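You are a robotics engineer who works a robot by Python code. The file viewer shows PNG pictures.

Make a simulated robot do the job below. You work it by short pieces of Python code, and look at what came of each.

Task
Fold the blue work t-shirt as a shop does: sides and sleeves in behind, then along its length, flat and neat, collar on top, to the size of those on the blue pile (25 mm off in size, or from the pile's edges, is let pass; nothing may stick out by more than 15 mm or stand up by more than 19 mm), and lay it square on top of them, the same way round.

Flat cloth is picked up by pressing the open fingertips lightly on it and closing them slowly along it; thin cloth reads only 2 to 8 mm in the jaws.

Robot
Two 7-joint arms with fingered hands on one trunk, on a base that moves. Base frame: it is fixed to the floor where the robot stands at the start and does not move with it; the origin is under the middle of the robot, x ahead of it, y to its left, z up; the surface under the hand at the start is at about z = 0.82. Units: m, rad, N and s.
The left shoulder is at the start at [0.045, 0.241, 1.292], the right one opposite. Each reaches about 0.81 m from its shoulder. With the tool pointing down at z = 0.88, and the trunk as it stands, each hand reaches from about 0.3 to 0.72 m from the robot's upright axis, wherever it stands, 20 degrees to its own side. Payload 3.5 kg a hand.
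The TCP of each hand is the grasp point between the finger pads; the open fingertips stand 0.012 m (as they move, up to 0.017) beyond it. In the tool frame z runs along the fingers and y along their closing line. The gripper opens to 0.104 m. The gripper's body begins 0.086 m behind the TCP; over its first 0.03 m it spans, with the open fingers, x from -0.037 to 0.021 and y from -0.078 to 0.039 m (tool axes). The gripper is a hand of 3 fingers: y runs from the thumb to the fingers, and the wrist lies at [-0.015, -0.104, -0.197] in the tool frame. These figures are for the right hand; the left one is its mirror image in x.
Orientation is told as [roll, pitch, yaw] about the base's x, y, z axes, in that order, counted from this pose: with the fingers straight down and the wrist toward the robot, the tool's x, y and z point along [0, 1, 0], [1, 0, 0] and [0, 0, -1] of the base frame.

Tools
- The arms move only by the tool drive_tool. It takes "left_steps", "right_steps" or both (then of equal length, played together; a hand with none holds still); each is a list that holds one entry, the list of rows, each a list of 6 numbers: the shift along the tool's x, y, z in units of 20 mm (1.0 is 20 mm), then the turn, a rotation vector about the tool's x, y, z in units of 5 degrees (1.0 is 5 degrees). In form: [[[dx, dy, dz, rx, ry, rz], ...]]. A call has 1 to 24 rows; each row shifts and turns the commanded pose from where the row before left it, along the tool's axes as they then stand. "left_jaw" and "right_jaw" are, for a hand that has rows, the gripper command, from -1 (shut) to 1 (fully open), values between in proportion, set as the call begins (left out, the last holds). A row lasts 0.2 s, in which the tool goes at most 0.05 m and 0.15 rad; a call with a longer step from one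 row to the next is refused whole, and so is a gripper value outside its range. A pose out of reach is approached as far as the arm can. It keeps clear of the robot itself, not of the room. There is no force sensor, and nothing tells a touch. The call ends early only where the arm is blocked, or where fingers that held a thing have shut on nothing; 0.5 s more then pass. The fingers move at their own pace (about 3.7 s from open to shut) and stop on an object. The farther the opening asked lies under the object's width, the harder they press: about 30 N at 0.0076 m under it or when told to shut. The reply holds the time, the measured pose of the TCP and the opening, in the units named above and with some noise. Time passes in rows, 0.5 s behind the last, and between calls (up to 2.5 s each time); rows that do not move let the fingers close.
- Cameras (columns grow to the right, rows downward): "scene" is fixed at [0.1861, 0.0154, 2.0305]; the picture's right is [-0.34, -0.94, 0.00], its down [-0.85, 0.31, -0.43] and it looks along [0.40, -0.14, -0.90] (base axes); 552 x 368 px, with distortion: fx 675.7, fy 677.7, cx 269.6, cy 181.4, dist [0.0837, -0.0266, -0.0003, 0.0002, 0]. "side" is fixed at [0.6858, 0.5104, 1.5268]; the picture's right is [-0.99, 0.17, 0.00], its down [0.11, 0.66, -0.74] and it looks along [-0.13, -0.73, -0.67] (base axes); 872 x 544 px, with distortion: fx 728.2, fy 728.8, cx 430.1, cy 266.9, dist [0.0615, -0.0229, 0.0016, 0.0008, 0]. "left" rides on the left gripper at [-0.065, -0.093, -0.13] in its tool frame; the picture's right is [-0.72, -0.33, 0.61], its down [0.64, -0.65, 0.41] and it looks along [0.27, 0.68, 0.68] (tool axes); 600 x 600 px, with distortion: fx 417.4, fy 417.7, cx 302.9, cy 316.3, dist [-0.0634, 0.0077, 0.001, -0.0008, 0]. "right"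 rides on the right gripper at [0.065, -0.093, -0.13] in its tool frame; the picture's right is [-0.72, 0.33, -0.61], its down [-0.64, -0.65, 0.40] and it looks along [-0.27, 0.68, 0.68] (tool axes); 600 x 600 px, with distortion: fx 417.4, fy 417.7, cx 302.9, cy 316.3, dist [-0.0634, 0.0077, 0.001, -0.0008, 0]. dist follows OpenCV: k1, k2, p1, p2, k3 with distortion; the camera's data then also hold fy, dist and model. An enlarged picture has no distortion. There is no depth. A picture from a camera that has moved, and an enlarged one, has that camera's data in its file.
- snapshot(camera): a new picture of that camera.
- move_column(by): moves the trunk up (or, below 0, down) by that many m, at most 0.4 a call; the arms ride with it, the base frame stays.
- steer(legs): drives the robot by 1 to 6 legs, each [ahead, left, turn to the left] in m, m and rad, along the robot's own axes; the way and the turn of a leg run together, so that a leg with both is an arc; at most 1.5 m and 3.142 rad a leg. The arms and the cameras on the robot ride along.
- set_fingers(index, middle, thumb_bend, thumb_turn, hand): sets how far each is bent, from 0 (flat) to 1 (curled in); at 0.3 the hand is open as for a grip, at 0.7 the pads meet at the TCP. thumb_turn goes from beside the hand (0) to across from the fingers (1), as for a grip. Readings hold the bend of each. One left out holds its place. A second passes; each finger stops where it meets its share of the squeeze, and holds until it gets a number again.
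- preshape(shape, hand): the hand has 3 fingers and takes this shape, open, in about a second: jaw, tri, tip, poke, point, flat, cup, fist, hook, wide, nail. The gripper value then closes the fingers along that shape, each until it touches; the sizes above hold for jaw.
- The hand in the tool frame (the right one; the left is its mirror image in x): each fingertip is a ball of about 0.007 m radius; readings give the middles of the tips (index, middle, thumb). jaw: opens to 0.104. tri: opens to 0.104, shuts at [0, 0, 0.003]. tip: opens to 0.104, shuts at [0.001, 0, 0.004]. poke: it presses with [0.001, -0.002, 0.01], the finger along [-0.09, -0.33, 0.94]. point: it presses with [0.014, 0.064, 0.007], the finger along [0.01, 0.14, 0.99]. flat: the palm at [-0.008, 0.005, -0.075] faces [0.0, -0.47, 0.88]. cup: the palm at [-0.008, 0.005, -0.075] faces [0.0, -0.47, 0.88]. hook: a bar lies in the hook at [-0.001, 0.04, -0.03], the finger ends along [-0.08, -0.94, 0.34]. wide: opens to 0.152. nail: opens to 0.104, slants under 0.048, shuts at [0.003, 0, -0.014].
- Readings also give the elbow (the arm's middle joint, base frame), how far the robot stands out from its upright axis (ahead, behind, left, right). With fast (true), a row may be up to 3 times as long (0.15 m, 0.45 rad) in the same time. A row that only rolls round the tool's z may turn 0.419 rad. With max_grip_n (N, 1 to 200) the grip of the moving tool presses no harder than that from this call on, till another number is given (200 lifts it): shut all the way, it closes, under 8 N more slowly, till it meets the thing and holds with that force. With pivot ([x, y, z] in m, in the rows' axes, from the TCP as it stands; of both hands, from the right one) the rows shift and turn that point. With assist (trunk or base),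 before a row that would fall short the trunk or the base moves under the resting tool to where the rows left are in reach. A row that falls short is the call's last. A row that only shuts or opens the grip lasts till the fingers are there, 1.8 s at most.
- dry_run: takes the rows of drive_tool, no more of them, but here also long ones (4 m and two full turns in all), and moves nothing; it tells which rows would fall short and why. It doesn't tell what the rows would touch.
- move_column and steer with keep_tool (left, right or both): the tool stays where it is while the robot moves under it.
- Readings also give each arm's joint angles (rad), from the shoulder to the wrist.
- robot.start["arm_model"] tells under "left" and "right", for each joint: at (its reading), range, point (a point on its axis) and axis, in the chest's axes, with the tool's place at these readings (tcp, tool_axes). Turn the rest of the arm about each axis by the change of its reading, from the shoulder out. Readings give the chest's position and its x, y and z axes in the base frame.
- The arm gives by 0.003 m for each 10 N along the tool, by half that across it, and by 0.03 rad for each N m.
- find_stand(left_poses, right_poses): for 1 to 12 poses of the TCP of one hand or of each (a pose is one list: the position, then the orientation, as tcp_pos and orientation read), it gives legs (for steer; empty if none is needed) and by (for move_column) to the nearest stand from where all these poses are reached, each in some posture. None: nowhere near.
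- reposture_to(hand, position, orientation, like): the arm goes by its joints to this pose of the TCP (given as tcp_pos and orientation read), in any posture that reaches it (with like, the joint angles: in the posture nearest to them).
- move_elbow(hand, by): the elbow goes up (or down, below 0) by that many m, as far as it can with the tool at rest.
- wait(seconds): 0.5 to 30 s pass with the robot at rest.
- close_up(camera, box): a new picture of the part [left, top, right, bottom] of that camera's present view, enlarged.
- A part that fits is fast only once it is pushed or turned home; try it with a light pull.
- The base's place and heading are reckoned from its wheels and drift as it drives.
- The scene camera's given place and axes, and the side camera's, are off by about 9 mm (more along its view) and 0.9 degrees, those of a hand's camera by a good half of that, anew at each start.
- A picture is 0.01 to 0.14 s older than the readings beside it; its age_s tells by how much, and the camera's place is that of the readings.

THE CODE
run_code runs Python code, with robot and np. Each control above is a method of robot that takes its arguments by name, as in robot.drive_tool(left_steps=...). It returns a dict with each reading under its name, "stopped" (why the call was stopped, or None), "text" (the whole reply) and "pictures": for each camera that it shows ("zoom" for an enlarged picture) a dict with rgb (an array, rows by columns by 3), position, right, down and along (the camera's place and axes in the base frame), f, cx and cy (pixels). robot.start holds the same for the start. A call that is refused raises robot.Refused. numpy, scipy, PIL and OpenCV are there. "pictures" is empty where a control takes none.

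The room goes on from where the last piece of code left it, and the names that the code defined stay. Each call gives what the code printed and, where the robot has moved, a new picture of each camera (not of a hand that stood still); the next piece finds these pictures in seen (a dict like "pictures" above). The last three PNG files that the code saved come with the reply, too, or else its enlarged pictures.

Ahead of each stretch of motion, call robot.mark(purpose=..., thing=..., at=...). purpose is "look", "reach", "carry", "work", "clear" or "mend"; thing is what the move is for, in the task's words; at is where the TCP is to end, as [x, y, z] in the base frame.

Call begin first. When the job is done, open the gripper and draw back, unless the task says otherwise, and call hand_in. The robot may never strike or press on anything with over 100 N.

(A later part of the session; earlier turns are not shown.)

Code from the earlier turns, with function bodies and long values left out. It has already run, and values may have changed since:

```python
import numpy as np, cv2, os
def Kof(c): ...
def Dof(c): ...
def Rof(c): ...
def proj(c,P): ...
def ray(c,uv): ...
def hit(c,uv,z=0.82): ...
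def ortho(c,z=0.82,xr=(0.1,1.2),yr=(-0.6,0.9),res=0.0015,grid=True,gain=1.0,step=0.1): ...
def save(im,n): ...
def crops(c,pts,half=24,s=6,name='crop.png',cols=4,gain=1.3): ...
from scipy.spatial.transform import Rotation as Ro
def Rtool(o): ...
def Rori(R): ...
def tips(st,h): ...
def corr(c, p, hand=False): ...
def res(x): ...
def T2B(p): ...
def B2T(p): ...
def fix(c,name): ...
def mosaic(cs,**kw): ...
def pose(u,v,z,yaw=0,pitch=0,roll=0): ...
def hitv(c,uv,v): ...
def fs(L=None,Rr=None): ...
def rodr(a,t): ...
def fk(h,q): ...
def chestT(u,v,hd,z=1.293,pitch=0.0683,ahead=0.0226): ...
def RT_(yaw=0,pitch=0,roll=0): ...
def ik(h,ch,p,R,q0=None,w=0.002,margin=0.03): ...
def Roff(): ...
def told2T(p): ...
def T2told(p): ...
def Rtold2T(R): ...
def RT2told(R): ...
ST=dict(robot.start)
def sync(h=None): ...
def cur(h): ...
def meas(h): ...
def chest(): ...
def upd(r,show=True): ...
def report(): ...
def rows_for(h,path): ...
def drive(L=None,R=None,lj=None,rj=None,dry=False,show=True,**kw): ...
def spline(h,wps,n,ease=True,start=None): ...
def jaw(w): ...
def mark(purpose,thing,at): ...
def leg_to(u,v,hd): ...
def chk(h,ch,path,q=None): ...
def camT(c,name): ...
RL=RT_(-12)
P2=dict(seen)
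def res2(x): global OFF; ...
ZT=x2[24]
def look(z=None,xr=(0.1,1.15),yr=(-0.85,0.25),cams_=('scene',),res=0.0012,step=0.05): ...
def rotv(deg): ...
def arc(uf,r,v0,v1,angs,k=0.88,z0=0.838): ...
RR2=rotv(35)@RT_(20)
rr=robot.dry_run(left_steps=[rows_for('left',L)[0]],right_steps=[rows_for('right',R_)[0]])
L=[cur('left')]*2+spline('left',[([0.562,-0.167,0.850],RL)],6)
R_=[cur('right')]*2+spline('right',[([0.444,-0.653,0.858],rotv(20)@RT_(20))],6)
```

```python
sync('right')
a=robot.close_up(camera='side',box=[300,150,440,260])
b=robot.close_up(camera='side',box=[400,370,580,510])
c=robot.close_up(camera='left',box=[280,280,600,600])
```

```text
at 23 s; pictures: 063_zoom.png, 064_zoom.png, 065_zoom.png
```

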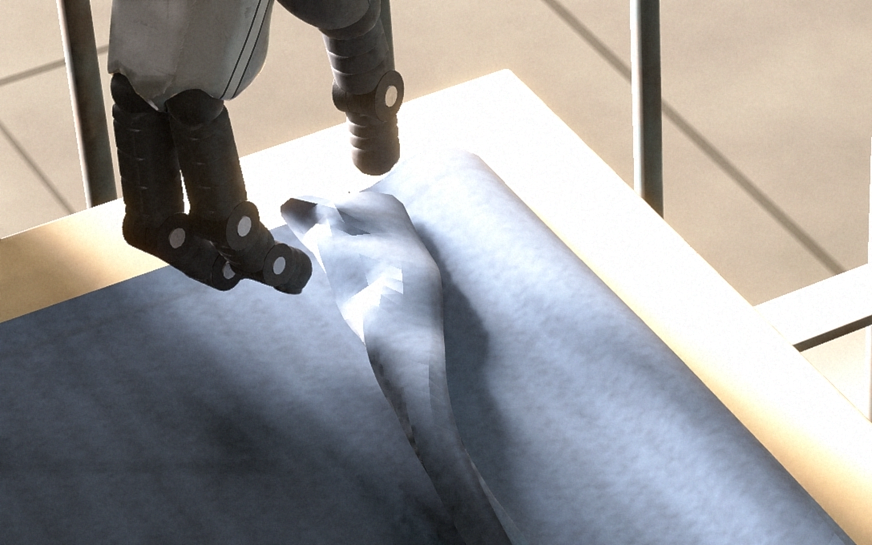

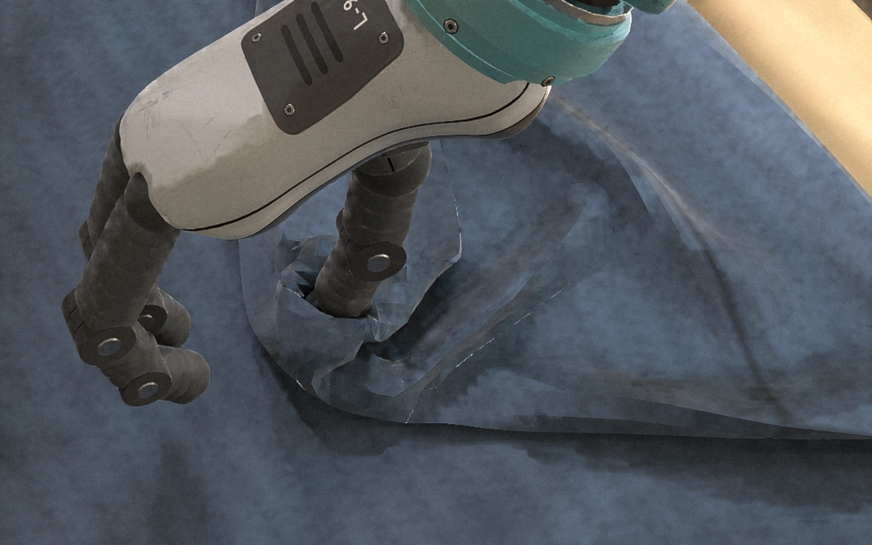

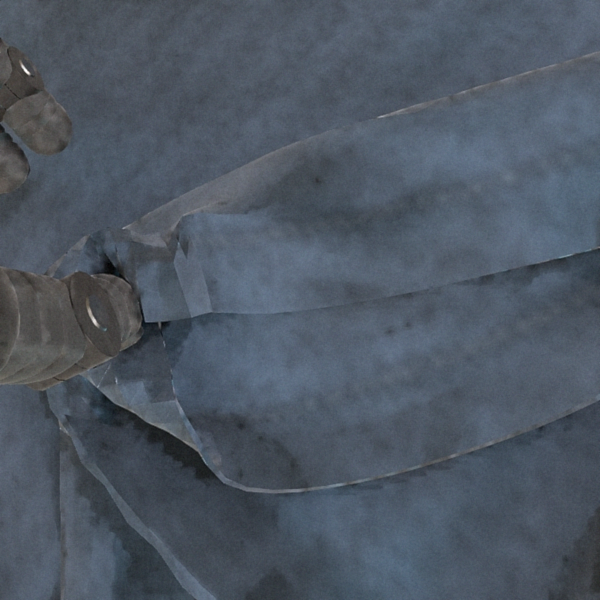

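```python
def tri(obs_):
    A=np.zeros((3,3));b=np.zeros(3)
    for c,uv in obs_:
        d=ray(c,uv)[0];p=np.array(c['position']);M=np.eye(3)-np.outer(d,d);A+=M;b+=M@p
    X=np.linalg.solve(A,b); return np.round(X,4),[np.round(proj(c,X)[0]-uv,1).tolist() for c,uv in obs_]
Za=camT(a['pictures']['zoom'],'side'); cr=camT(seen['right'],'right')
print('tip',hit(cr,(224,496),0.83), proj(Za,hit(cr,(224,496),0.83)),proj(Za,hit(cr,(224,496),0.84)))
print('crease',tri([(Za,(402,270)),(cr,(213,355))]),tri([(Za,(402,293)),(cr,(226,380))]))
print('fold end',hit(cr,(167,597),0.826),hit(Za,(465,150),0.83))
print(hit(Za,(282,207),0.835),hit(Za,(282,207),0.845))
def tipsT(h): return told2T(tips(ST,h).T.T) if False else np.array([told2T(p) for p in tips(ST,h)])
print(tipsT('left'),tipsT('right'))
d=robot.close_up(camera='right',box=[120,320,400,600])
```

```text
tip [[ 0.40129705 -0.6724058   0.83      ]] [[396.33570353 210.69545558]] [[401.30758576 188.67168144]]
crease (array([ 0.4261, -0.6198,  0.8484]), [[-1.5, -0.3], [-1.2, 0.0]]) (array([ 0.4259, -0.6298,  0.8338]), [[-12.2, -2.9], [-9.3, 0.0]])
fold end [[ 0.36202396 -0.68976532  0.826     ]] [[ 0.36483436 -0.69133277  0.83      ]]
[[ 0.43555629 -0.6881513   0.835     ]] [[ 0.44106475 -0.67513286  0.845     ]]
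[[ 0.58561668 -0.17856687  0.84694941]
 [ 0.58995248 -0.16241441  0.84665121]
 [ 0.53646924 -0.16204243  0.84824641]] [[ 0.4579228  -0.63778362  0.85124978]
 [ 0.46359323 -0.65374063  0.84879413]
 [ 0.41521199 -0.6616568   0.86609557]]
at 23 s; pictures: 066_zoom.png
```

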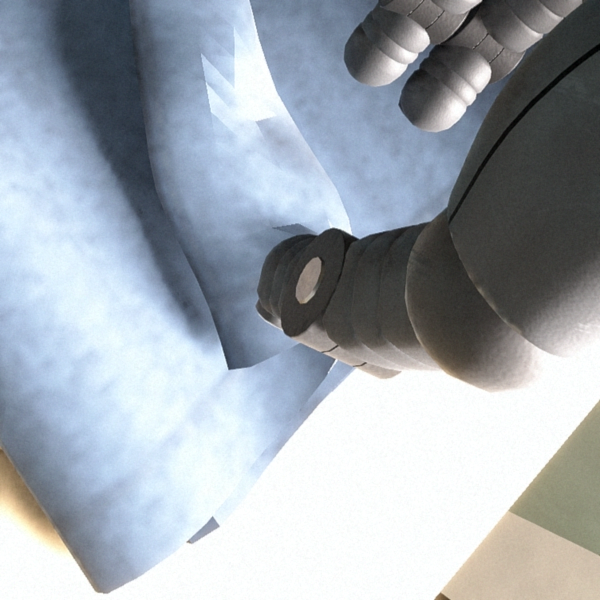

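```python
cd=camT(P2['side'],'side')
for uv in [(655,100),(660,135),(690,172),(770,220),(830,240),(806,172),(808,150),(858,50)]:
    print(uv,[np.round(hit(cd,uv,z)[0]-[-0.09,-0.263,0],3).tolist() for z in (0.9,1.0,1.1,1.2)])
for (u,v,hd,z) in [(0.12,-0.28,-10,1.2),(0.13,-0.28,-10,1.24),(0.12,-0.30,-10,1.17)]:
    ch=chestT(u,v,hd,z); print(u,v,hd,z)
    chk('left',ch,[([0.562,-0.167,0.85],RT_(-12)),([0.858,-0.183,0.833],RT_(5)),([0.65,-0.18,1.0],RT_(0,-10)),([0.47,-0.18,0.85],RT_(-10,-15)),([0.41,-0.18,0.85],RT_(-10,-10))])
    chk('right',ch,[([0.727,-0.675,0.833],RT_(-35)),([0.56,-0.67,0.85],RT_(-25,-30))])
```

```text
(655, 100) [[-0.035, -0.291, 0.9], [0.114, -0.169, 1.0], [0.262, -0.046, 1.1], [0.411, 0.076, 1.2]]
(660, 135) [[0.042, -0.202, 0.9], [0.179, -0.093, 1.0], [0.315, 0.015, 1.1], [0.451, 0.124, 1.2]]
(690, 172) [[0.082, -0.099, 0.9], [0.212, -0.007, 1.0], [0.342, 0.085, 1.1], [0.472, 0.178, 1.2]]
(770, 220) [[0.078, 0.044, 0.9], [0.209, 0.114, 1.0], [0.34, 0.184, 1.1], [0.47, 0.254, 1.2]]
(830, 240) [[0.047, 0.116, 0.9], [0.183, 0.175, 1.0], [0.318, 0.233, 1.1], [0.454, 0.292, 1.2]]
(806, 172) [[-0.064, -0.007, 0.9], [0.089, 0.071, 1.0], [0.242, 0.149, 1.1], [0.395, 0.227, 1.2]]
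(808, 150) [[-0.118, -0.045, 0.9], [0.043, 0.039, 1.0], [0.205, 0.123, 1.1], [0.366, 0.207, 1.2]]
(858, 50) [[-0.494, -0.223, 0.9], [-0.274, -0.112, 1.0], [-0.054, 0.0, 1.1], [0.167, 0.112, 1.2]]
0.12 -0.28 -10 1.2
left [ 0.562 -0.167  0.85 ] [  0.   0. -12.] err 0.0 q [ 0.66  0.85 -1.03  2.22  0.36 -1.41  1.12] elbow [0.37 0.13 1.03] wrist [ 0.46 -0.13  1.05]
left [ 0.858 -0.183  0.833] [0. 0. 5.] err 4.6 q [ 1.28  0.03 -0.92  0.22  0.53 -0.77  0.58] elbow [ 0.49 -0.11  1.11] wrist [ 0.75 -0.18  1.03]
left [ 0.65 -0.18  1.  ] [  0. -10.   0.] err 0.1 q [ 0.96  0.65 -0.84  2.14  0.41 -1.77  1.08] elbow [0.44 0.08 1.05] wrist [ 0.51 -0.16  1.18]
left [ 0.47 -0.18  0.85] [  0. -15. -10.] err 5.5 q [ 0.41  0.84 -1.28  2.48 -0.34 -1.56  1.37] elbow [0.32 0.14 0.99] wrist [ 0.33 -0.14  1.01]
left [ 0.41 -0.18  0.85] [  0. -10. -10.] err 33.1 q [ 0.28  0.73 -1.33  2.48 -0.46 -1.67  1.33] elbow [0.29 0.12 0.96] wrist [ 0.28 -0.16  1.  ]
right [ 0.727 -0.675  0.833] [  0.   0. -35.] err 0.1 q [ 1.01  0.31 -0.7   0.88  0.26 -1.13  0.82] elbow [ 0.35 -0.64  1.04] wrist [ 0.63 -0.63  1.03]
right [ 0.56 -0.67  0.85] [ -0. -30. -25.] err 0.0 q [ 0.14  0.74 -0.51  2.02 -0.37 -1.03  1.2 ] elbow [ 0.13 -0.72  0.97] wrist [ 0.38 -0.6   0.97]
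0.13 -0.28 -10 1.24
left [ 0.562 -0.167  0.85 ] [  0.   0. -12.] err 0.0 q [ 0.59  0.84 -1.08  2.16  0.26 -1.33  1.16] elbow [0.37 0.13 1.05] wrist [ 0.46 -0.13  1.05]
left [ 0.858 -0.183  0.833] [0. 0. 5.] err 7.8 q [ 1.21  0.03 -0.93  0.21  0.5  -0.7   0.63] elbow [ 0.49 -0.11  1.13] wrist [ 0.74 -0.17  1.03]
left [ 0.65 -0.18  1.  ] [  0. -10.   0.] err 0.1 q [ 0.84  0.65 -0.85  2.15  0.3  -1.71  1.1 ] elbow [0.43 0.08 1.07] wrist [ 0.51 -0.16  1.18]
left [ 0.47 -0.18  0.85] [  0. -15. -10.] err 0.0 q [ 0.31  0.83 -1.29  2.4  -0.45 -1.46  1.41] elbow [0.31 0.14 1.02] wrist [ 0.32 -0.14  1.01]
left [ 0.41 -0.18  0.85] [  0. -10. -10.] err 3.0 q [ 0.21  0.8  -1.36  2.48 -0.52 -1.58  1.39] elbow [0.29 0.14 1.01] wrist [ 0.28 -0.14  1.02]
right [ 0.727 -0.675  0.833] [  0.   0. -35.] err 0.1 q [ 0.95  0.3  -0.71  0.83  0.23 -1.04  0.85] elbow [ 0.36 -0.64  1.07] wrist [ 0.63 -0.63  1.03]
right [ 0.56 -0.67  0.85] [ -0. -30. -25.] err 0.0 q [ 0.06  0.67 -0.49  1.93 -0.48 -0.92  1.25] elbow [ 0.12 -0.7   0.99] wrist [ 0.38 -0.6   0.97]
0.12 -0.3 -10 1.17
left [ 0.562 -0.167  0.85 ] [  0.   0. -12.] err 0.0 q [ 0.69  0.93 -0.97  2.29  0.46 -1.44  1.1 ] elbow [0.37 0.13 1.02] wrist [ 0.46 -0.13  1.05]
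left [ 0.858 -0.183  0.833] [0. 0. 5.] err 0.3 q [ 1.25  0.18 -0.95  0.51  0.55 -0.93  0.63] elbow [ 0.49 -0.09  1.07] wrist [ 0.75 -0.18  1.03]
left [ 0.65 -0.18  1.  ] [  0. -10.   0.] err 0.0 q [ 1.05  0.73 -0.84  2.17  0.54 -1.78  1.1 ] elbow [0.44 0.08 1.05] wrist [ 0.51 -0.16  1.18]
left [ 0.47 -0.18  0.85] [  0. -15. -10.] err 35.3 q [ 0.46  0.88 -1.26  2.48 -0.27 -1.54  1.38] elbow [0.33 0.13 0.97] wrist [ 0.34 -0.15  0.99]
left [ 0.41 -0.18  0.85] [  0. -10. -10.] err 65.3 q [ 0.28  0.72 -1.28  2.48 -0.44 -1.69  1.29] elbow [0.29 0.09 0.93] wrist [ 0.29 -0.18  0.97]
right [ 0.727 -0.675  0.833] [  0.   0. -35.] err 0.1 q [ 1.02  0.31 -0.7   0.99  0.26 -1.25  0.85] elbow [ 0.36 -0.66  1.02] wrist [ 0.63 -0.63  1.03]
right [ 0.56 -0.67  0.85] [ -0. -30. -25.] err 0.0 q [ 0.25  0.79 -0.63  2.12 -0.32 -1.18  1.23] elbow [ 0.15 -0.75  0.95] wrist [ 0.38 -0.6   0.97]
at 23 s; pictures: none, as the robot has not moved
```

```python
def via(tip,p,R): return (np.array(p,float)-R@np.array(tip),R)
th=[-0.0005,-0.032,0.003]; Rs=RT_(0,-25)
R1=spline('right',[via(th,[0.392,-0.650,0.866],RT_(8,-10)),via(th,[0.383,-0.645,0.839],Rs)],7)
R2=spline('right',[via(th,[0.425,-0.652,0.8365],Rs),via(th,[0.485,-0.664,0.837],RT_(0,-20)),via(th,[0.515,-0.655,0.875],RT_(-15,-10))],13,start=R1[-1])
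rr=robot.dry_run(right_steps=[rows_for('right',R1+R2)[0]]); print(rr['text'][:100])
if rr['text'].startswith('every'):
    mark('work','smooth the near hem corner of the blue work t-shirt flat',R2[-1][0])
    r=drive(None,R1+R2,rj=jaw(0.05))
```

```text
every row is in reach
right fingertips at the last pose, as now bent (base frame): [[0.776, -0.405, 
Traceback (most recent call last):
  File "code34", line 9, in <module>
    r=drive(None,R1+R2,rj=jaw(0.05))
  File "code14", line 42, in drive
    r=robot.drive_tool(**a,**kw); CMD.update(end); upd(r,show)
Refused: row 4 steps farther than a row can; nothing moved
at 23 s; pictures: scene, side
```

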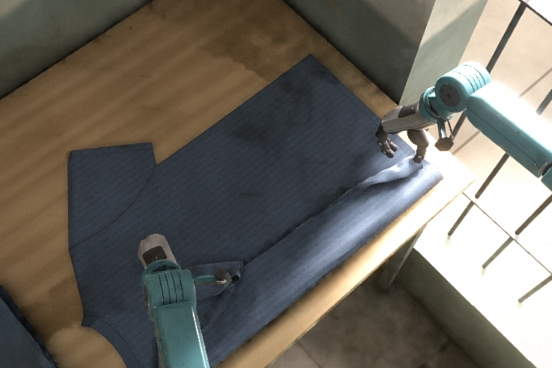

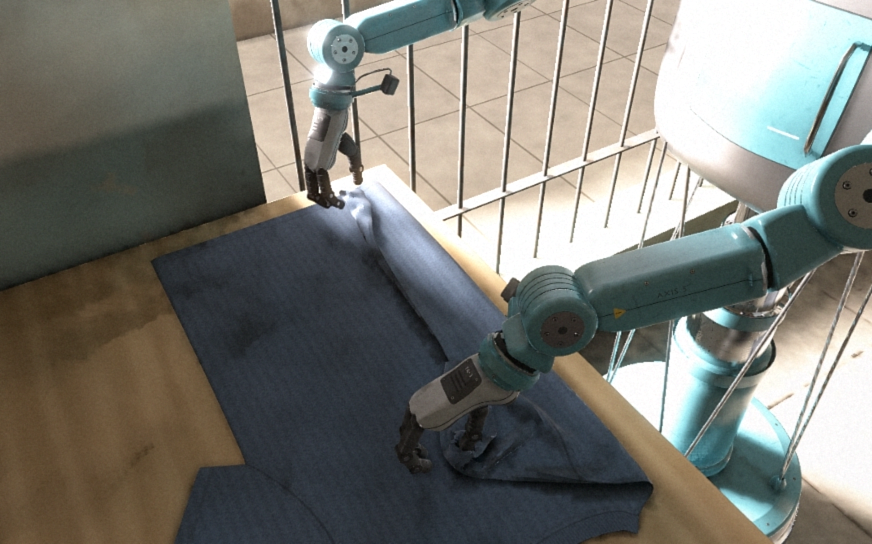

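```python
R1=spline('right',[via(th,[0.392,-0.650,0.866],RT_(8,-10)),via(th,[0.383,-0.645,0.839],Rs)],10)
R2=spline('right',[via(th,[0.425,-0.652,0.8365],Rs),via(th,[0.485,-0.664,0.837],RT_(0,-20)),via(th,[0.515,-0.655,0.875],RT_(-15,-10))],14,start=R1[-1])
def maxstep(h,path):
    a=np.array(rows_for(h,path)[0]); return round(np.linalg.norm(a[:,:3],axis=1).max()*0.02,4), round(np.radians(5)*np.linalg.norm(a[:,3:],axis=1).max(),3)
print(maxstep('right',R1+R2))
mark('work','smooth the near hem corner of the blue work t-shirt flat',R2[-1][0])
r=drive(None,R1+R2,rj=jaw(0.05))
```

```text
(np.float64(0.0159), np.float64(0.113))
t 28.5 stopped None
left T [ 0.5627 -0.1671  0.8504] rpy [  0.   -0.1 -11.9] meas-cmd mm [ 0.7 -0.1  0.4] w 0.0355 elbow [ 0.215 -0.036  1.134] bend [0.56, 0.56, 0.57, 1.0]
    tips [[-0.0062, 0.0247, 0.0039], [0.0105, 0.0256, 0.0042], [-0.0002, -0.0268, 0.0025]] q [1.038, 0.031, -0.979, 0.559, 0.581, -0.703, 0.354]
right T [ 0.5458 -0.6622  0.8841] rpy [  0.4 -10.2 -14.9] meas-cmd mm [0.7 0.3 0.6] w 0.0492 elbow [ 0.129 -0.635  1.082] bend [0.51, 0.51, 0.51, 1.0]
    tips [[0.006, 0.0318, 0.0037], [-0.011, 0.0318, 0.0036], [0.0004, -0.0335, 0.0028]] q [0.663, 0.483, -0.328, 1.07, 0.291, -0.791, 0.403]
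base [-0.09  -0.263] 0.0 out [0.72, 0.24, 0.31, 0.44] chest [-0.064 -0.261  1.293] pitch 3.9
at 29 s; pictures: scene, right, side
```

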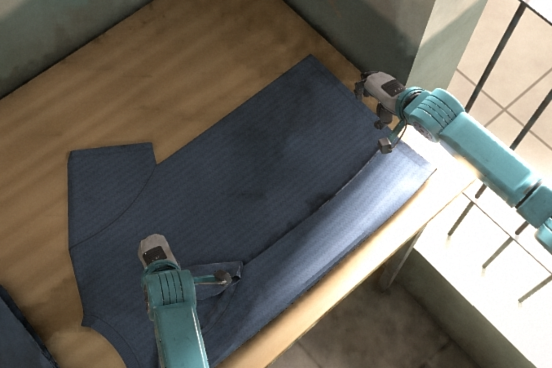

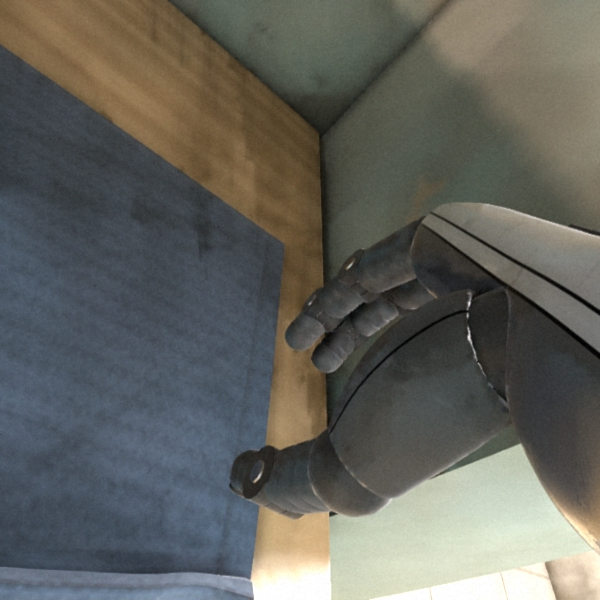

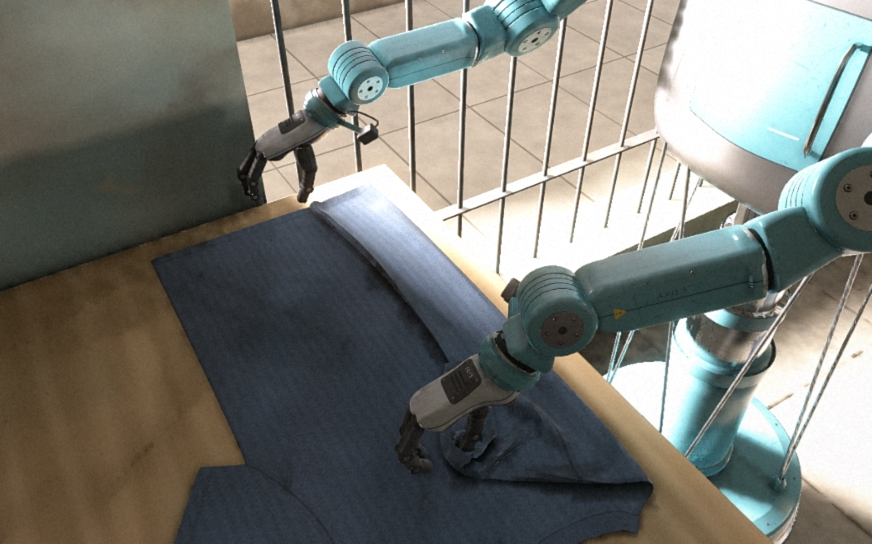

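```python
def updsync(r):
    ST.update({k:v for k,v in r.items() if k!='pictures'}); sync(); report()
lg=leg_to(0.14,-0.28,-12); print(lg)
mark('reach','near sleeve and far side of the blue work t-shirt',cur('left')[0])
r=robot.steer(legs=[lg],keep_tool='both'); updsync(r); print(r['text'][:100])
look(cams_=('side','scene'),xr=(0.2,0.95),yr=(-0.8,0.15),res=0.001)
```

```text
[0.2306345938038107, 0.007445948607417776, -0.2100677447970159]
t 33.7 stopped None
left T [ 0.5582 -0.1651  0.8503] rpy [  0.   -0.1 -11.9] meas-cmd mm [0. 0. 0.] w 0.0355 elbow [0.349 0.127 1.076] bend [0.56, 0.56, 0.57, 1.0]
    tips [[-0.0062, 0.0247, 0.0039], [0.0105, 0.0256, 0.0042], [-0.0002, -0.0268, 0.0025]] q [0.34, 0.792, -0.958, 2.084, 0.086, -1.232, 1.129]
right T [ 0.5422 -0.6603  0.8837] rpy [ -0.1 -10.2 -14.9] meas-cmd mm [0. 0. 0.] w 0.0492 elbow [ 0.131 -0.689  1.039] bend [0.51, 0.51, 0.51, 1.0]
    tips [[0.006, 0.0318, 0.0037], [-0.011, 0.0318, 0.0036], [0.0004, -0.0335, 0.0028]] q [0.101, 0.602, -0.304, 1.925, 0.164, -1.012, 0.588]
base [ 0.134 -0.277] -11.8 out [0.54, 0.24, 0.51, 0.48] chest [ 0.161 -0.282  1.293] pitch 3.9
time: 33.7
left_tcp_pos: [0.5799, 0.0525, 0.8503]
left_orientation: [0.0, -0.002, 0.169]
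left_grippe
at 34 s; pictures: scene, right, left, side, o_side.png, o_scene.png
```

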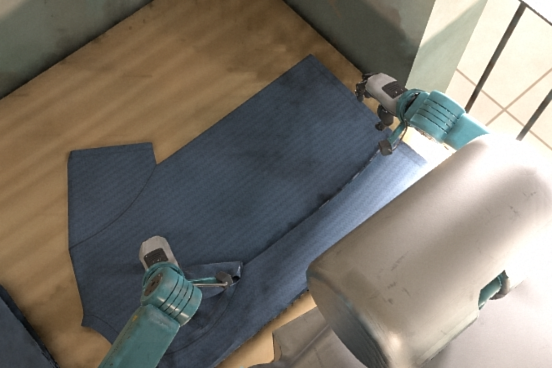

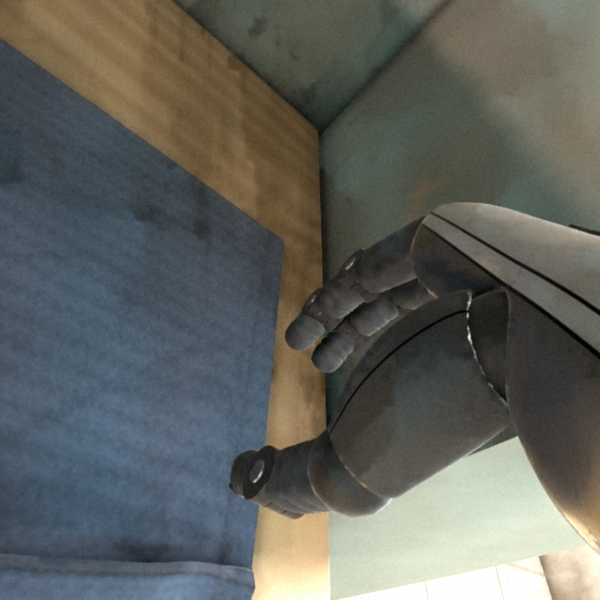

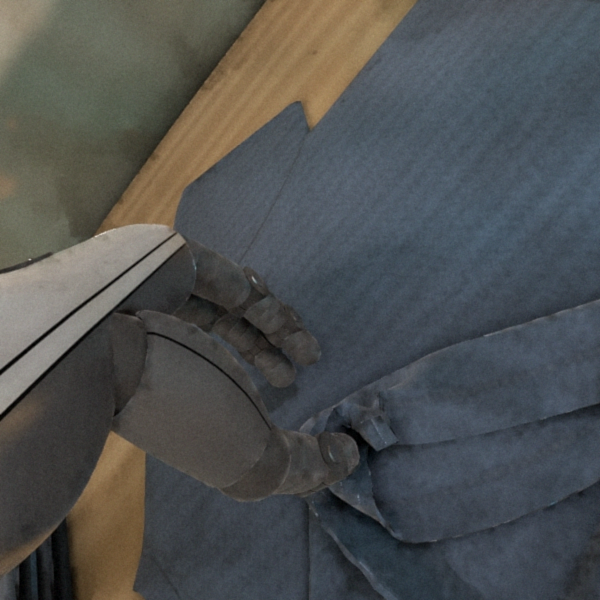

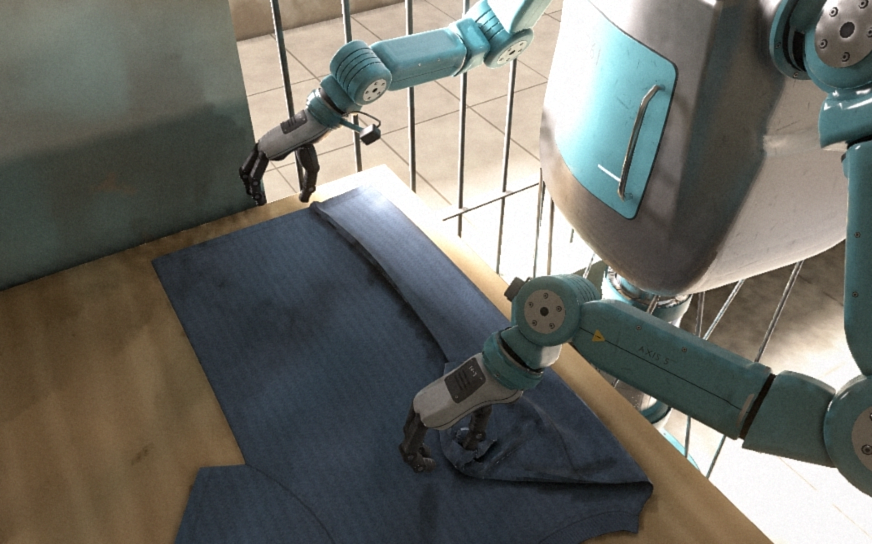

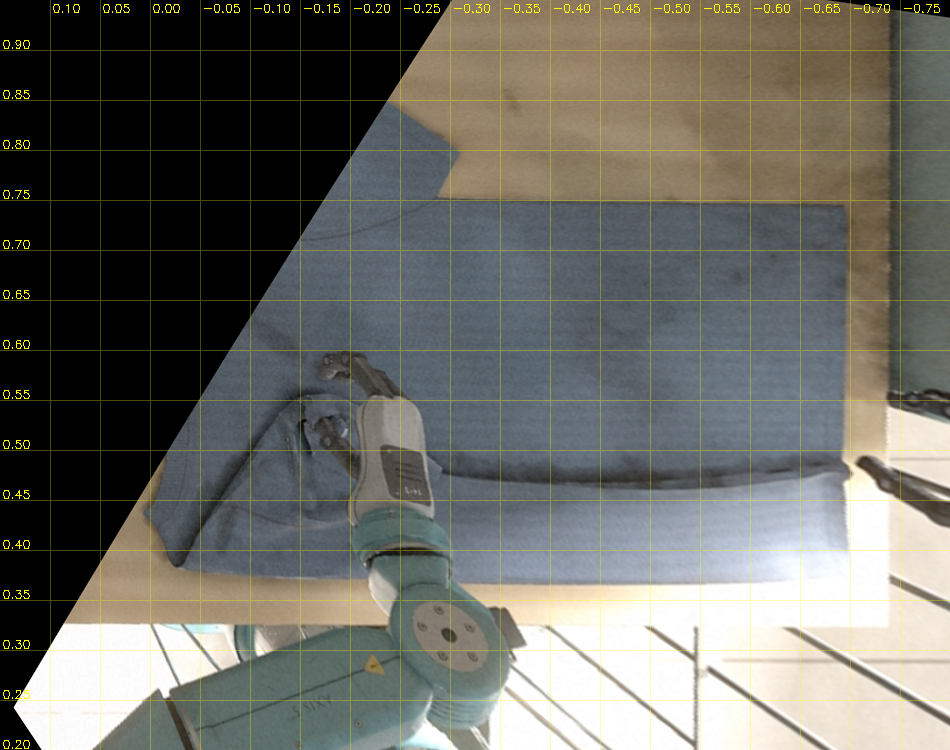

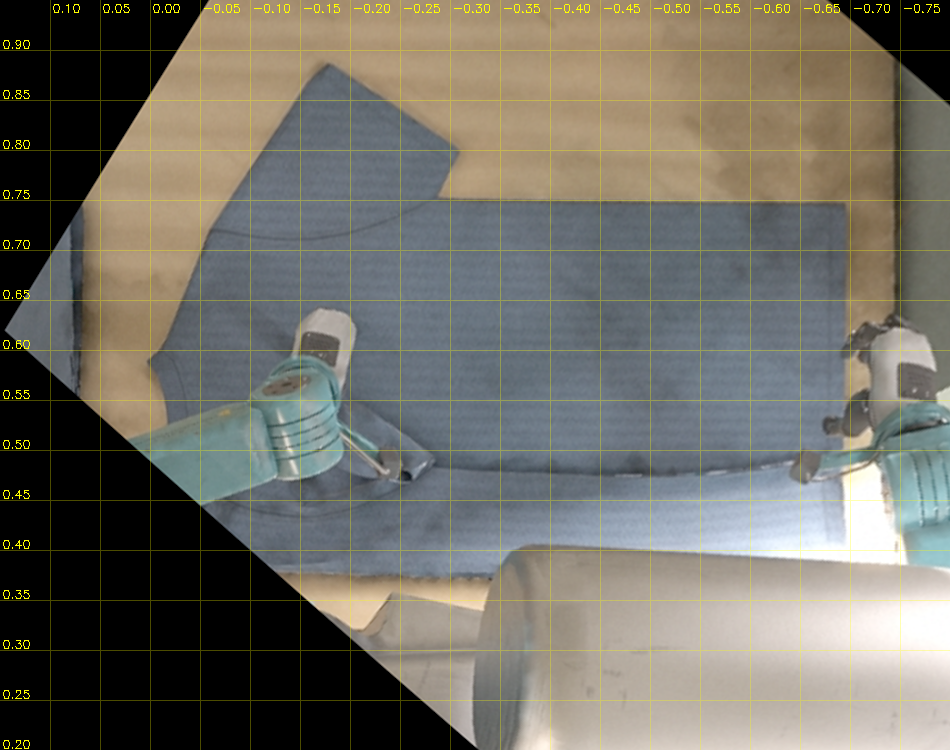

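```python
thl=[-0.0002,-0.0268,0.0025]
L=spline('left',[via(thl,[0.540,-0.160,0.841],RT_(-10,-5)),via(thl,[0.585,-0.158,0.839],RT_(-5,-12))],9)
mark('work','smooth the near sleeve of the blue work t-shirt flat',L[-1][0])
r=drive(L)
```

```text
t 35.7 stopped None
left T [ 0.6106 -0.1594  0.8469] rpy [ -0.  -11.9  -5.2] meas-cmd mm [-0.   0.6 -0.1] w 0.0355 elbow [0.34  0.113 1.061] bend [0.56, 0.56, 0.57, 1.0]
    tips [[-0.0062, 0.0247, 0.0039], [0.0105, 0.0256, 0.0042], [-0.0002, -0.0268, 0.0025]] q [0.298, 0.724, -0.916, 1.958, -0.19, -1.14, 1.265]
right T [ 0.5424 -0.6602  0.8835] rpy [ -0.1 -10.2 -14.9] meas-cmd mm [ 0.1  0.1 -0.2] w 0.0492 elbow [ 0.131 -0.689  1.039] bend [0.51, 0.51, 0.51, 1.0]
    tips [[0.006, 0.0318, 0.0037], [-0.011, 0.0318, 0.0036], [0.0004, -0.0335, 0.0028]] q [0.101, 0.602, -0.304, 1.925, 0.164, -1.012, 0.588]
base [ 0.134 -0.277] -11.8 out [0.54, 0.24, 0.5, 0.48] chest [ 0.161 -0.282  1.293] pitch 3.9
at 36 s; pictures: scene, left, side
```

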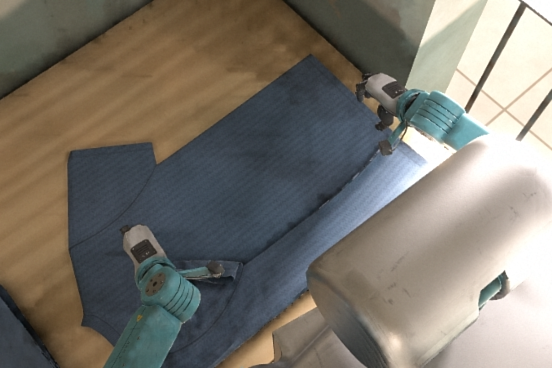

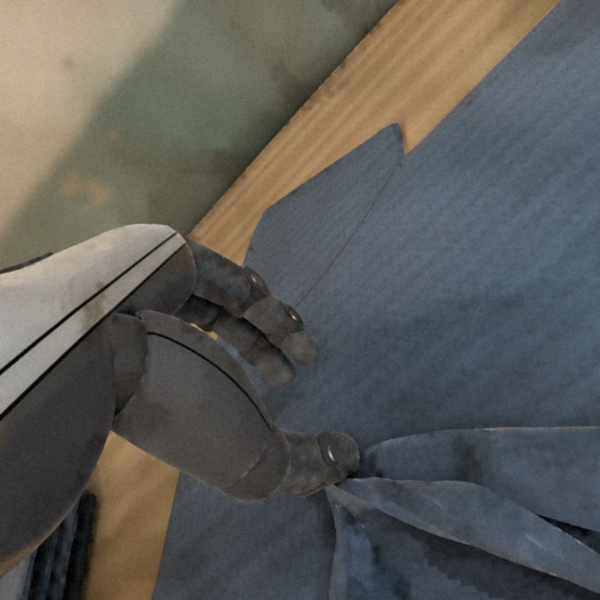

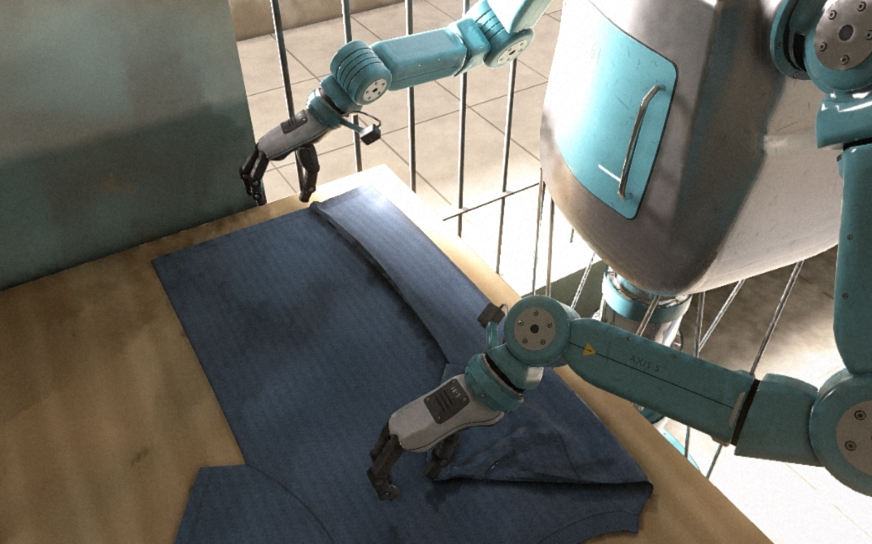

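```python
gL=np.array([0.856,-0.186]); gR=np.array([0.720,-0.670]); RL=RT_(10); RR=RT_(-35)
L=spline('left',[via(thl,[0.622,-0.157,0.840],RT_(-3,-12)),([0.70,-0.168,0.885],RT_(2,-8)),([0.83,-0.184,0.905],RT_(8,-2))],14)
R_=spline('right',[([0.70,-0.665,0.905],RR)],14)
for dz in (0,):
    Ld=L+[([*gL,0.831],RL)]; Rd=R_+[([*gR,0.831],RR)]
    rr=robot.dry_run(left_steps=[rows_for('left',Ld)[0]],right_steps=[rows_for('right',Rd)[0]]); print(rr['text'][:700])
for dz in (0,0.04,0.06):
    c=chest(); c=(c[0]-[0,0,dz],c[1]); chk('left',c,[([*gL,0.831],RL)]); chk('right',c,[([*gR,0.831],RR)])
```

```text
left hand would fall short: row 15 (row 15: the arm is stretched; short by 0.02 m and 0.017 rad; the last pose is in reach with the trunk moved by -0.1 m; with assist the robot looks for a place from which the rows are in reach)
left fingertips at the last pose, as now bent (base frame): [[0.889, 0.151, 0.827], [0.88, 0.165, 0.827], [0.842, 0.129, 0.828]]
right fingertips at the last pose, as now bent (base frame): [[0.949, -0.359, 0.827], [0.945, -0.376, 0.827], [0.884, -0.35, 0.828]]
left [ 0.856 -0.186  0.831] [ 0.  0. 10.] err 14.3 q [ 1.13  0.04 -1.04  0.2   0.44 -0.64  0.88] elbow [ 0.49 -0.12  1.16] wrist [ 0.74 -0.18  1.03]
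right [ 0.72  -0.67   0.831] [  0.   0. -35.] err 0.2 q [ 0.94  0.2  -0.76  0.62  0.19 -0.85  0.88] elbow [ 0.36 -0.61  1.12] wrist [ 0.63 -0.62  1.03]
left [ 0.856 -0.186  0.831] [ 0.  0. 10.] err 0.6 q [ 1.16  0.09 -1.02  0.34  0.45 -0.78  0.86] elbow [ 0.5  -0.1   1.13] wrist [ 0.75 -0.19  1.03]
right [ 0.72  -0.67   0.831] [  0.   0. -35.] err 0.1 q [ 0.93  0.27 -0.73  0.84  0.21 -1.02  0.87] elbow [ 0.35 -0.63  1.07] wrist [ 0.63 -0.62  1.03]
left [ 0.856 -0.186  0.831] [ 0.  0. 10.] err 0.2 q [ 1.14  0.17 -1.01  0.54  0.43 -0.9   0.9 ] elbow [ 0.5  -0.08  1.1 ] wrist [ 0.75 -0.19  1.03]
right [ 0.72  -0.67   0.831] [  0.   0. -35.] err 0.1 q [ 0.93  0.29 -0.72  0.92  0.22 -1.09  0.86] elbow [ 0.35 -0.64  1.06] wrist [ 0.63 -0.62  1.03]
at 36 s; pictures: scene, side
```

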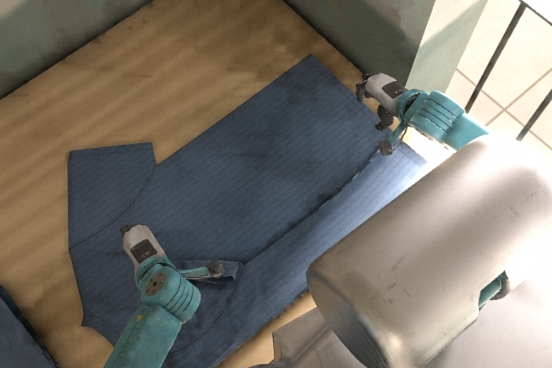

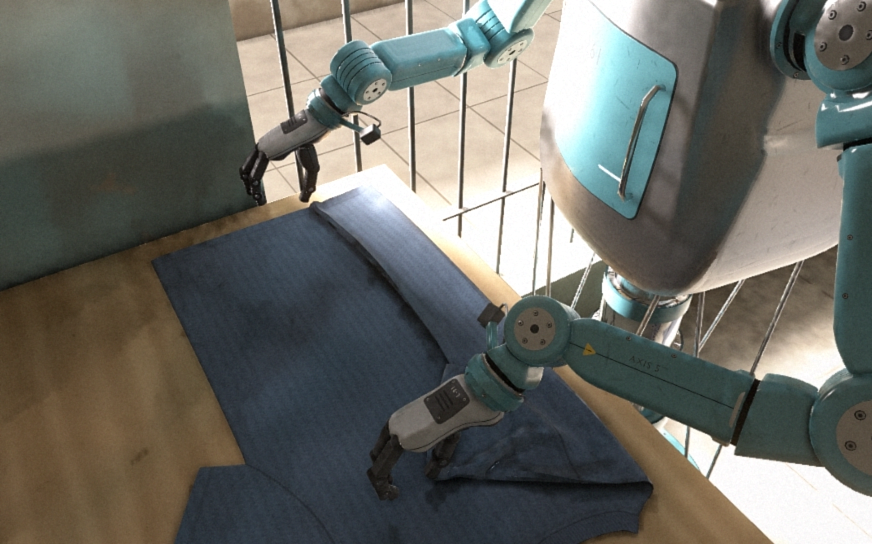

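```python
cd=camT(seen['side'],'side')
b=told2T([*ST['robot x, y, heading'][:2],0]); 
def rel(P,b,hd): return Ro.from_euler('z',-np.radians(hd)).apply(P-b)
# same chest points in two stands -> triangulate in robot frame
def camR(c,b,hd):
    Rz=Ro.from_euler('z',-np.radians(hd)); d=dict(c); d['position']=Rz.apply(np.array(c['position'])-b)
    for k in ('right','down','along'): d[k]=Rz.apply(c[k])
    return d
c1=camR(cd,np.array([-0.09,-0.263,0]),0); c2=camR(cd,b,-11.8)
print('plate low-left corner',tri([(c1,(810,174)),(c2,(633,218))]),'handle foot',tri([(c1,(808,152)),(c2,(622,196))]))
for uv in [(560,225),(600,262),(640,288),(680,296)]: print(uv,[np.round(hit(cd,uv,z)[0],3).tolist() for z in (0.85,0.9,0.95)])
```

```text
plate low-left corner (array([0.1369, 0.1004, 1.033 ]), [[-0.1, -1.4], [-0.1, 1.5]]) handle foot (array([0.1568, 0.0988, 1.0686]), [[-0.0, -0.5], [-0.0, 0.5]])
(560, 225) [[0.197, -0.412, 0.85], [0.243, -0.366, 0.9], [0.288, -0.319, 0.95]]
(600, 262) [[0.204, -0.315, 0.85], [0.249, -0.276, 0.9], [0.294, -0.236, 0.95]]
(640, 288) [[0.194, -0.245, 0.85], [0.24, -0.211, 0.9], [0.286, -0.177, 0.95]]
(680, 296) [[0.16, -0.206, 0.85], [0.208, -0.174, 0.9], [0.256, -0.143, 0.95]]
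at 36 s; pictures: none, as the robot has not moved
```

```python
L=spline('left',[via(thl,[0.622,-0.157,0.840],RT_(-3,-12)),([0.71,-0.168,0.895],RT_(2,-8)),([0.845,-0.185,0.95],RL)],16)
R_=spline('right',[([0.715,-0.668,0.95],RR)],16)
rr=robot.dry_run(left_steps=[rows_for('left',L)[0]],right_steps=[rows_for('right',R_)[0]]); print(rr['text'][:200],maxstep('left',L))
if rr['text'].startswith('every'):
    mark('reach','far sleeve and far hem corner of the blue work t-shirt',[0.845,-0.185,0.86])
    r=drive(L,R_,lj=jaw(0.033),rj=jaw(0.033))
    r=robot.move_column(by=-0.09); updsync(r)
    look(cams_=('side','scene'),xr=(0.2,0.95),yr=(-0.8,0.15),res=0.001)
```

```text
every row is in reach
left fingertips at the last pose, as now bent (base frame): [[0.878, 0.148, 0.946], [0.869, 0.162, 0.946], [0.831, 0.126, 0.947]]
right fingertips at the last pose, as now bent ( (np.float64(0.0233), np.float64(0.031))
t 39.4 stopped None
left T [ 0.8447 -0.1846  0.9505] rpy [ 0.  -0.1 10.1] meas-cmd mm [-0.3  0.4  0.5] w 0.03 elbow [ 0.498 -0.046  1.148] bend [0.57, 0.57, 0.58, 1.0]
    tips [[-0.0067, 0.0226, 0.0036], [0.0112, 0.0221, 0.0041], [0.0006, -0.0234, 0.0025]] q [1.065, 0.271, -0.787, 0.922, 0.3, -1.194, 0.857]
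right T [ 0.7155 -0.6682  0.95  ] rpy [  0.    0.  -35.1] meas-cmd mm [ 0.5 -0.2  0. ] w 0.0333 elbow [ 0.345 -0.62   1.102] bend [0.57, 0.57, 0.57, 1.0]
    tips [[0.0064, 0.0233, 0.0039], [-0.0105, 0.0238, 0.0041], [0.0005, -0.024, 0.0033]] q [0.862, 0.209, -0.387, 1.127, 0.04, -1.307, 0.66]
base [ 0.134 -0.277] -11.8 out [0.73, 0.24, 0.38, 0.36] chest [ 0.161 -0.282  1.293] pitch 3.9
t 41.2 stopped None
left T [ 0.8447 -0.1842  0.861 ] rpy [-0.1 -0.1 10.1] meas-cmd mm [0. 0. 0.] w 0.03 elbow [ 0.491 -0.066  1.014] bend [0.57, 0.57, 0.58, 1.0]
    tips [[-0.0067, 0.0226, 0.0036], [0.0112, 0.0221, 0.0041], [0.0006, -0.0234, 0.0025]] q [0.942, 0.169, -0.408, 1.103, 0.021, -1.309, 0.675]
right T [ 0.715  -0.6681  0.8614] rpy [  0.1   0.  -35.1] meas-cmd mm [0. 0. 0.] w 0.0333 elbow [ 0.351 -0.599  0.985] bend [0.57, 0.57, 0.57, 1.0]
    tips [[0.0064, 0.0233, 0.0039], [-0.0105, 0.0238, 0.0041], [0.0005, -0.024, 0.0033]] q [0.812, 0.115, -0.185, 1.281, -0.106, -1.375, 0.524]
base [ 0.134 -0.277] -11.8 out [0.73, 0.24, 0.35, 0.33] chest [ 0.182 -0.286  1.203] pitch 7.4
at 41 s; pictures: scene, right, left, side, o_side.png, o_scene.png
```

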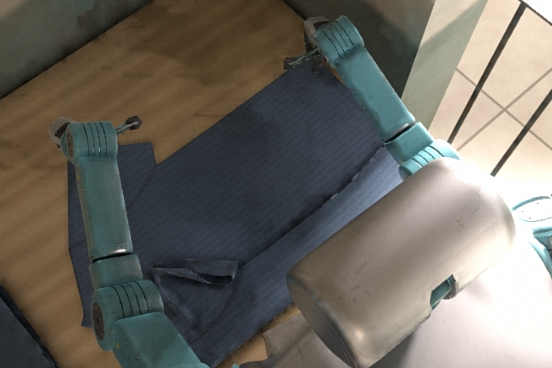

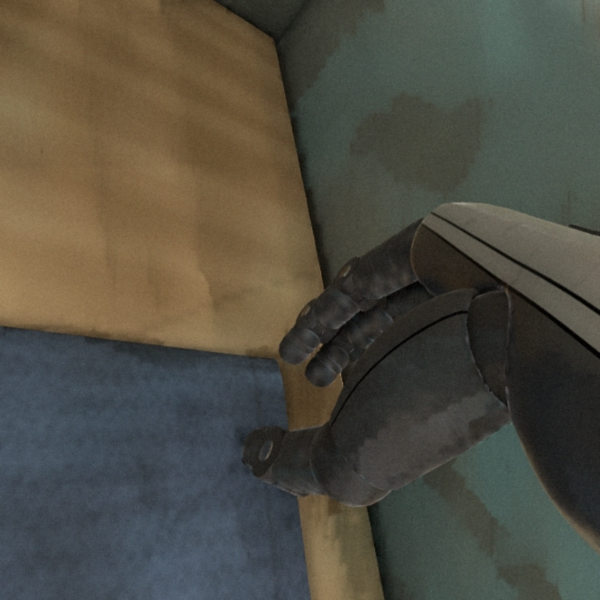

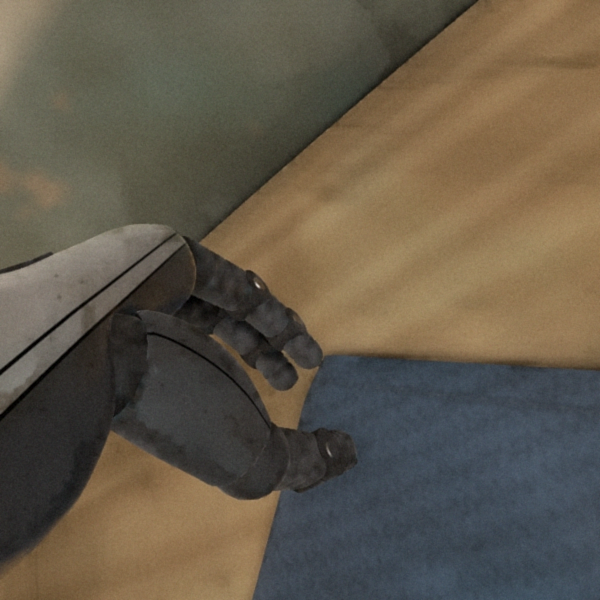

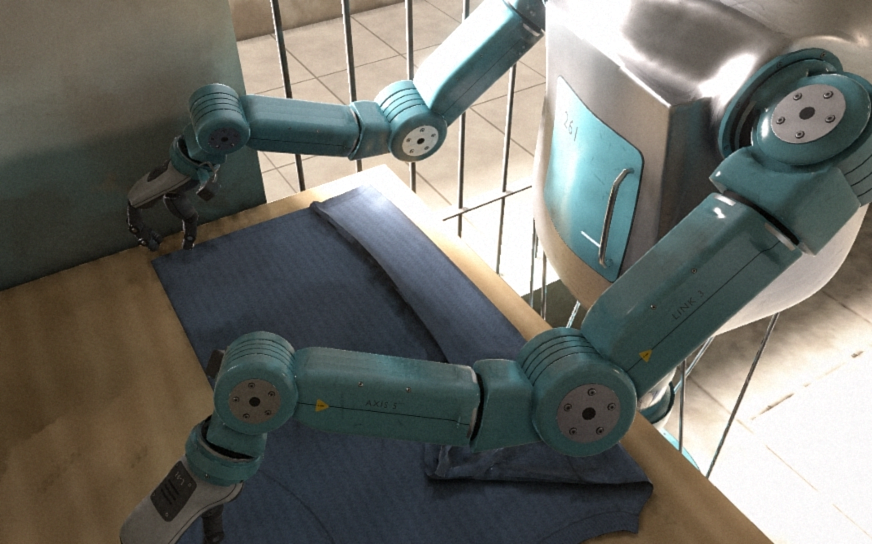

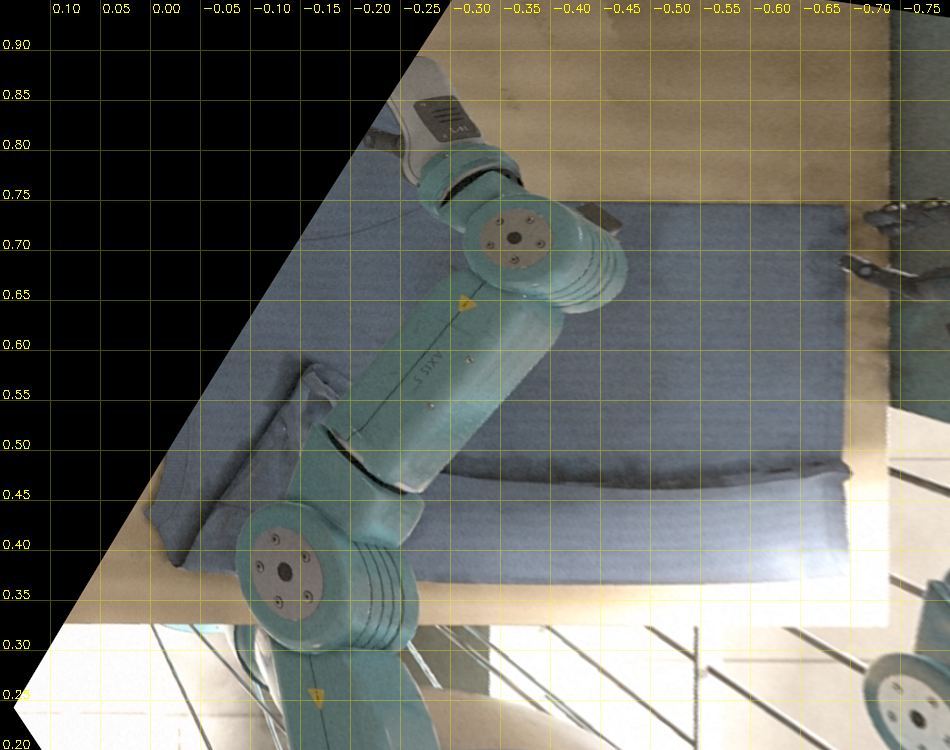

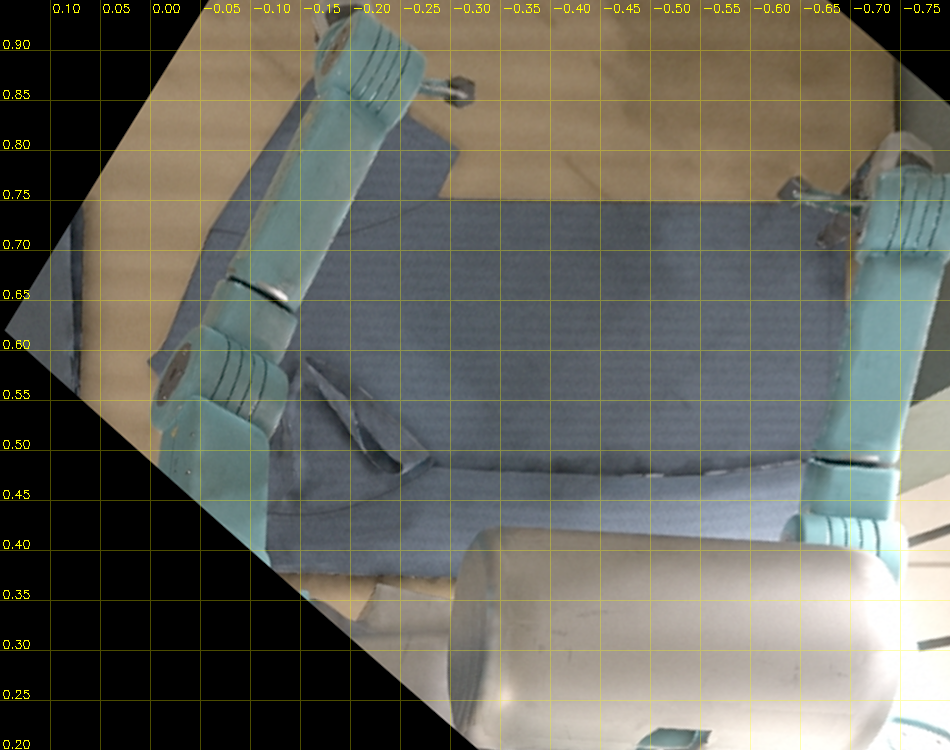

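```python
a=robot.close_up(camera='scene',box=[140,240,260,320])
b=robot.close_up(camera='side',box=[400,420,560,510])
print(hit(camT(seen['left'],'left'),(324,355),ZT+.003),hit(camT(seen['right'],'right'),(279,358),ZT+.003))
```

```text
[[ 0.88806988 -0.17614154  0.82399483]] [[ 0.74762469 -0.69347591  0.82399483]]
at 41 s; pictures: 086_zoom.png, 087_zoom.png
```

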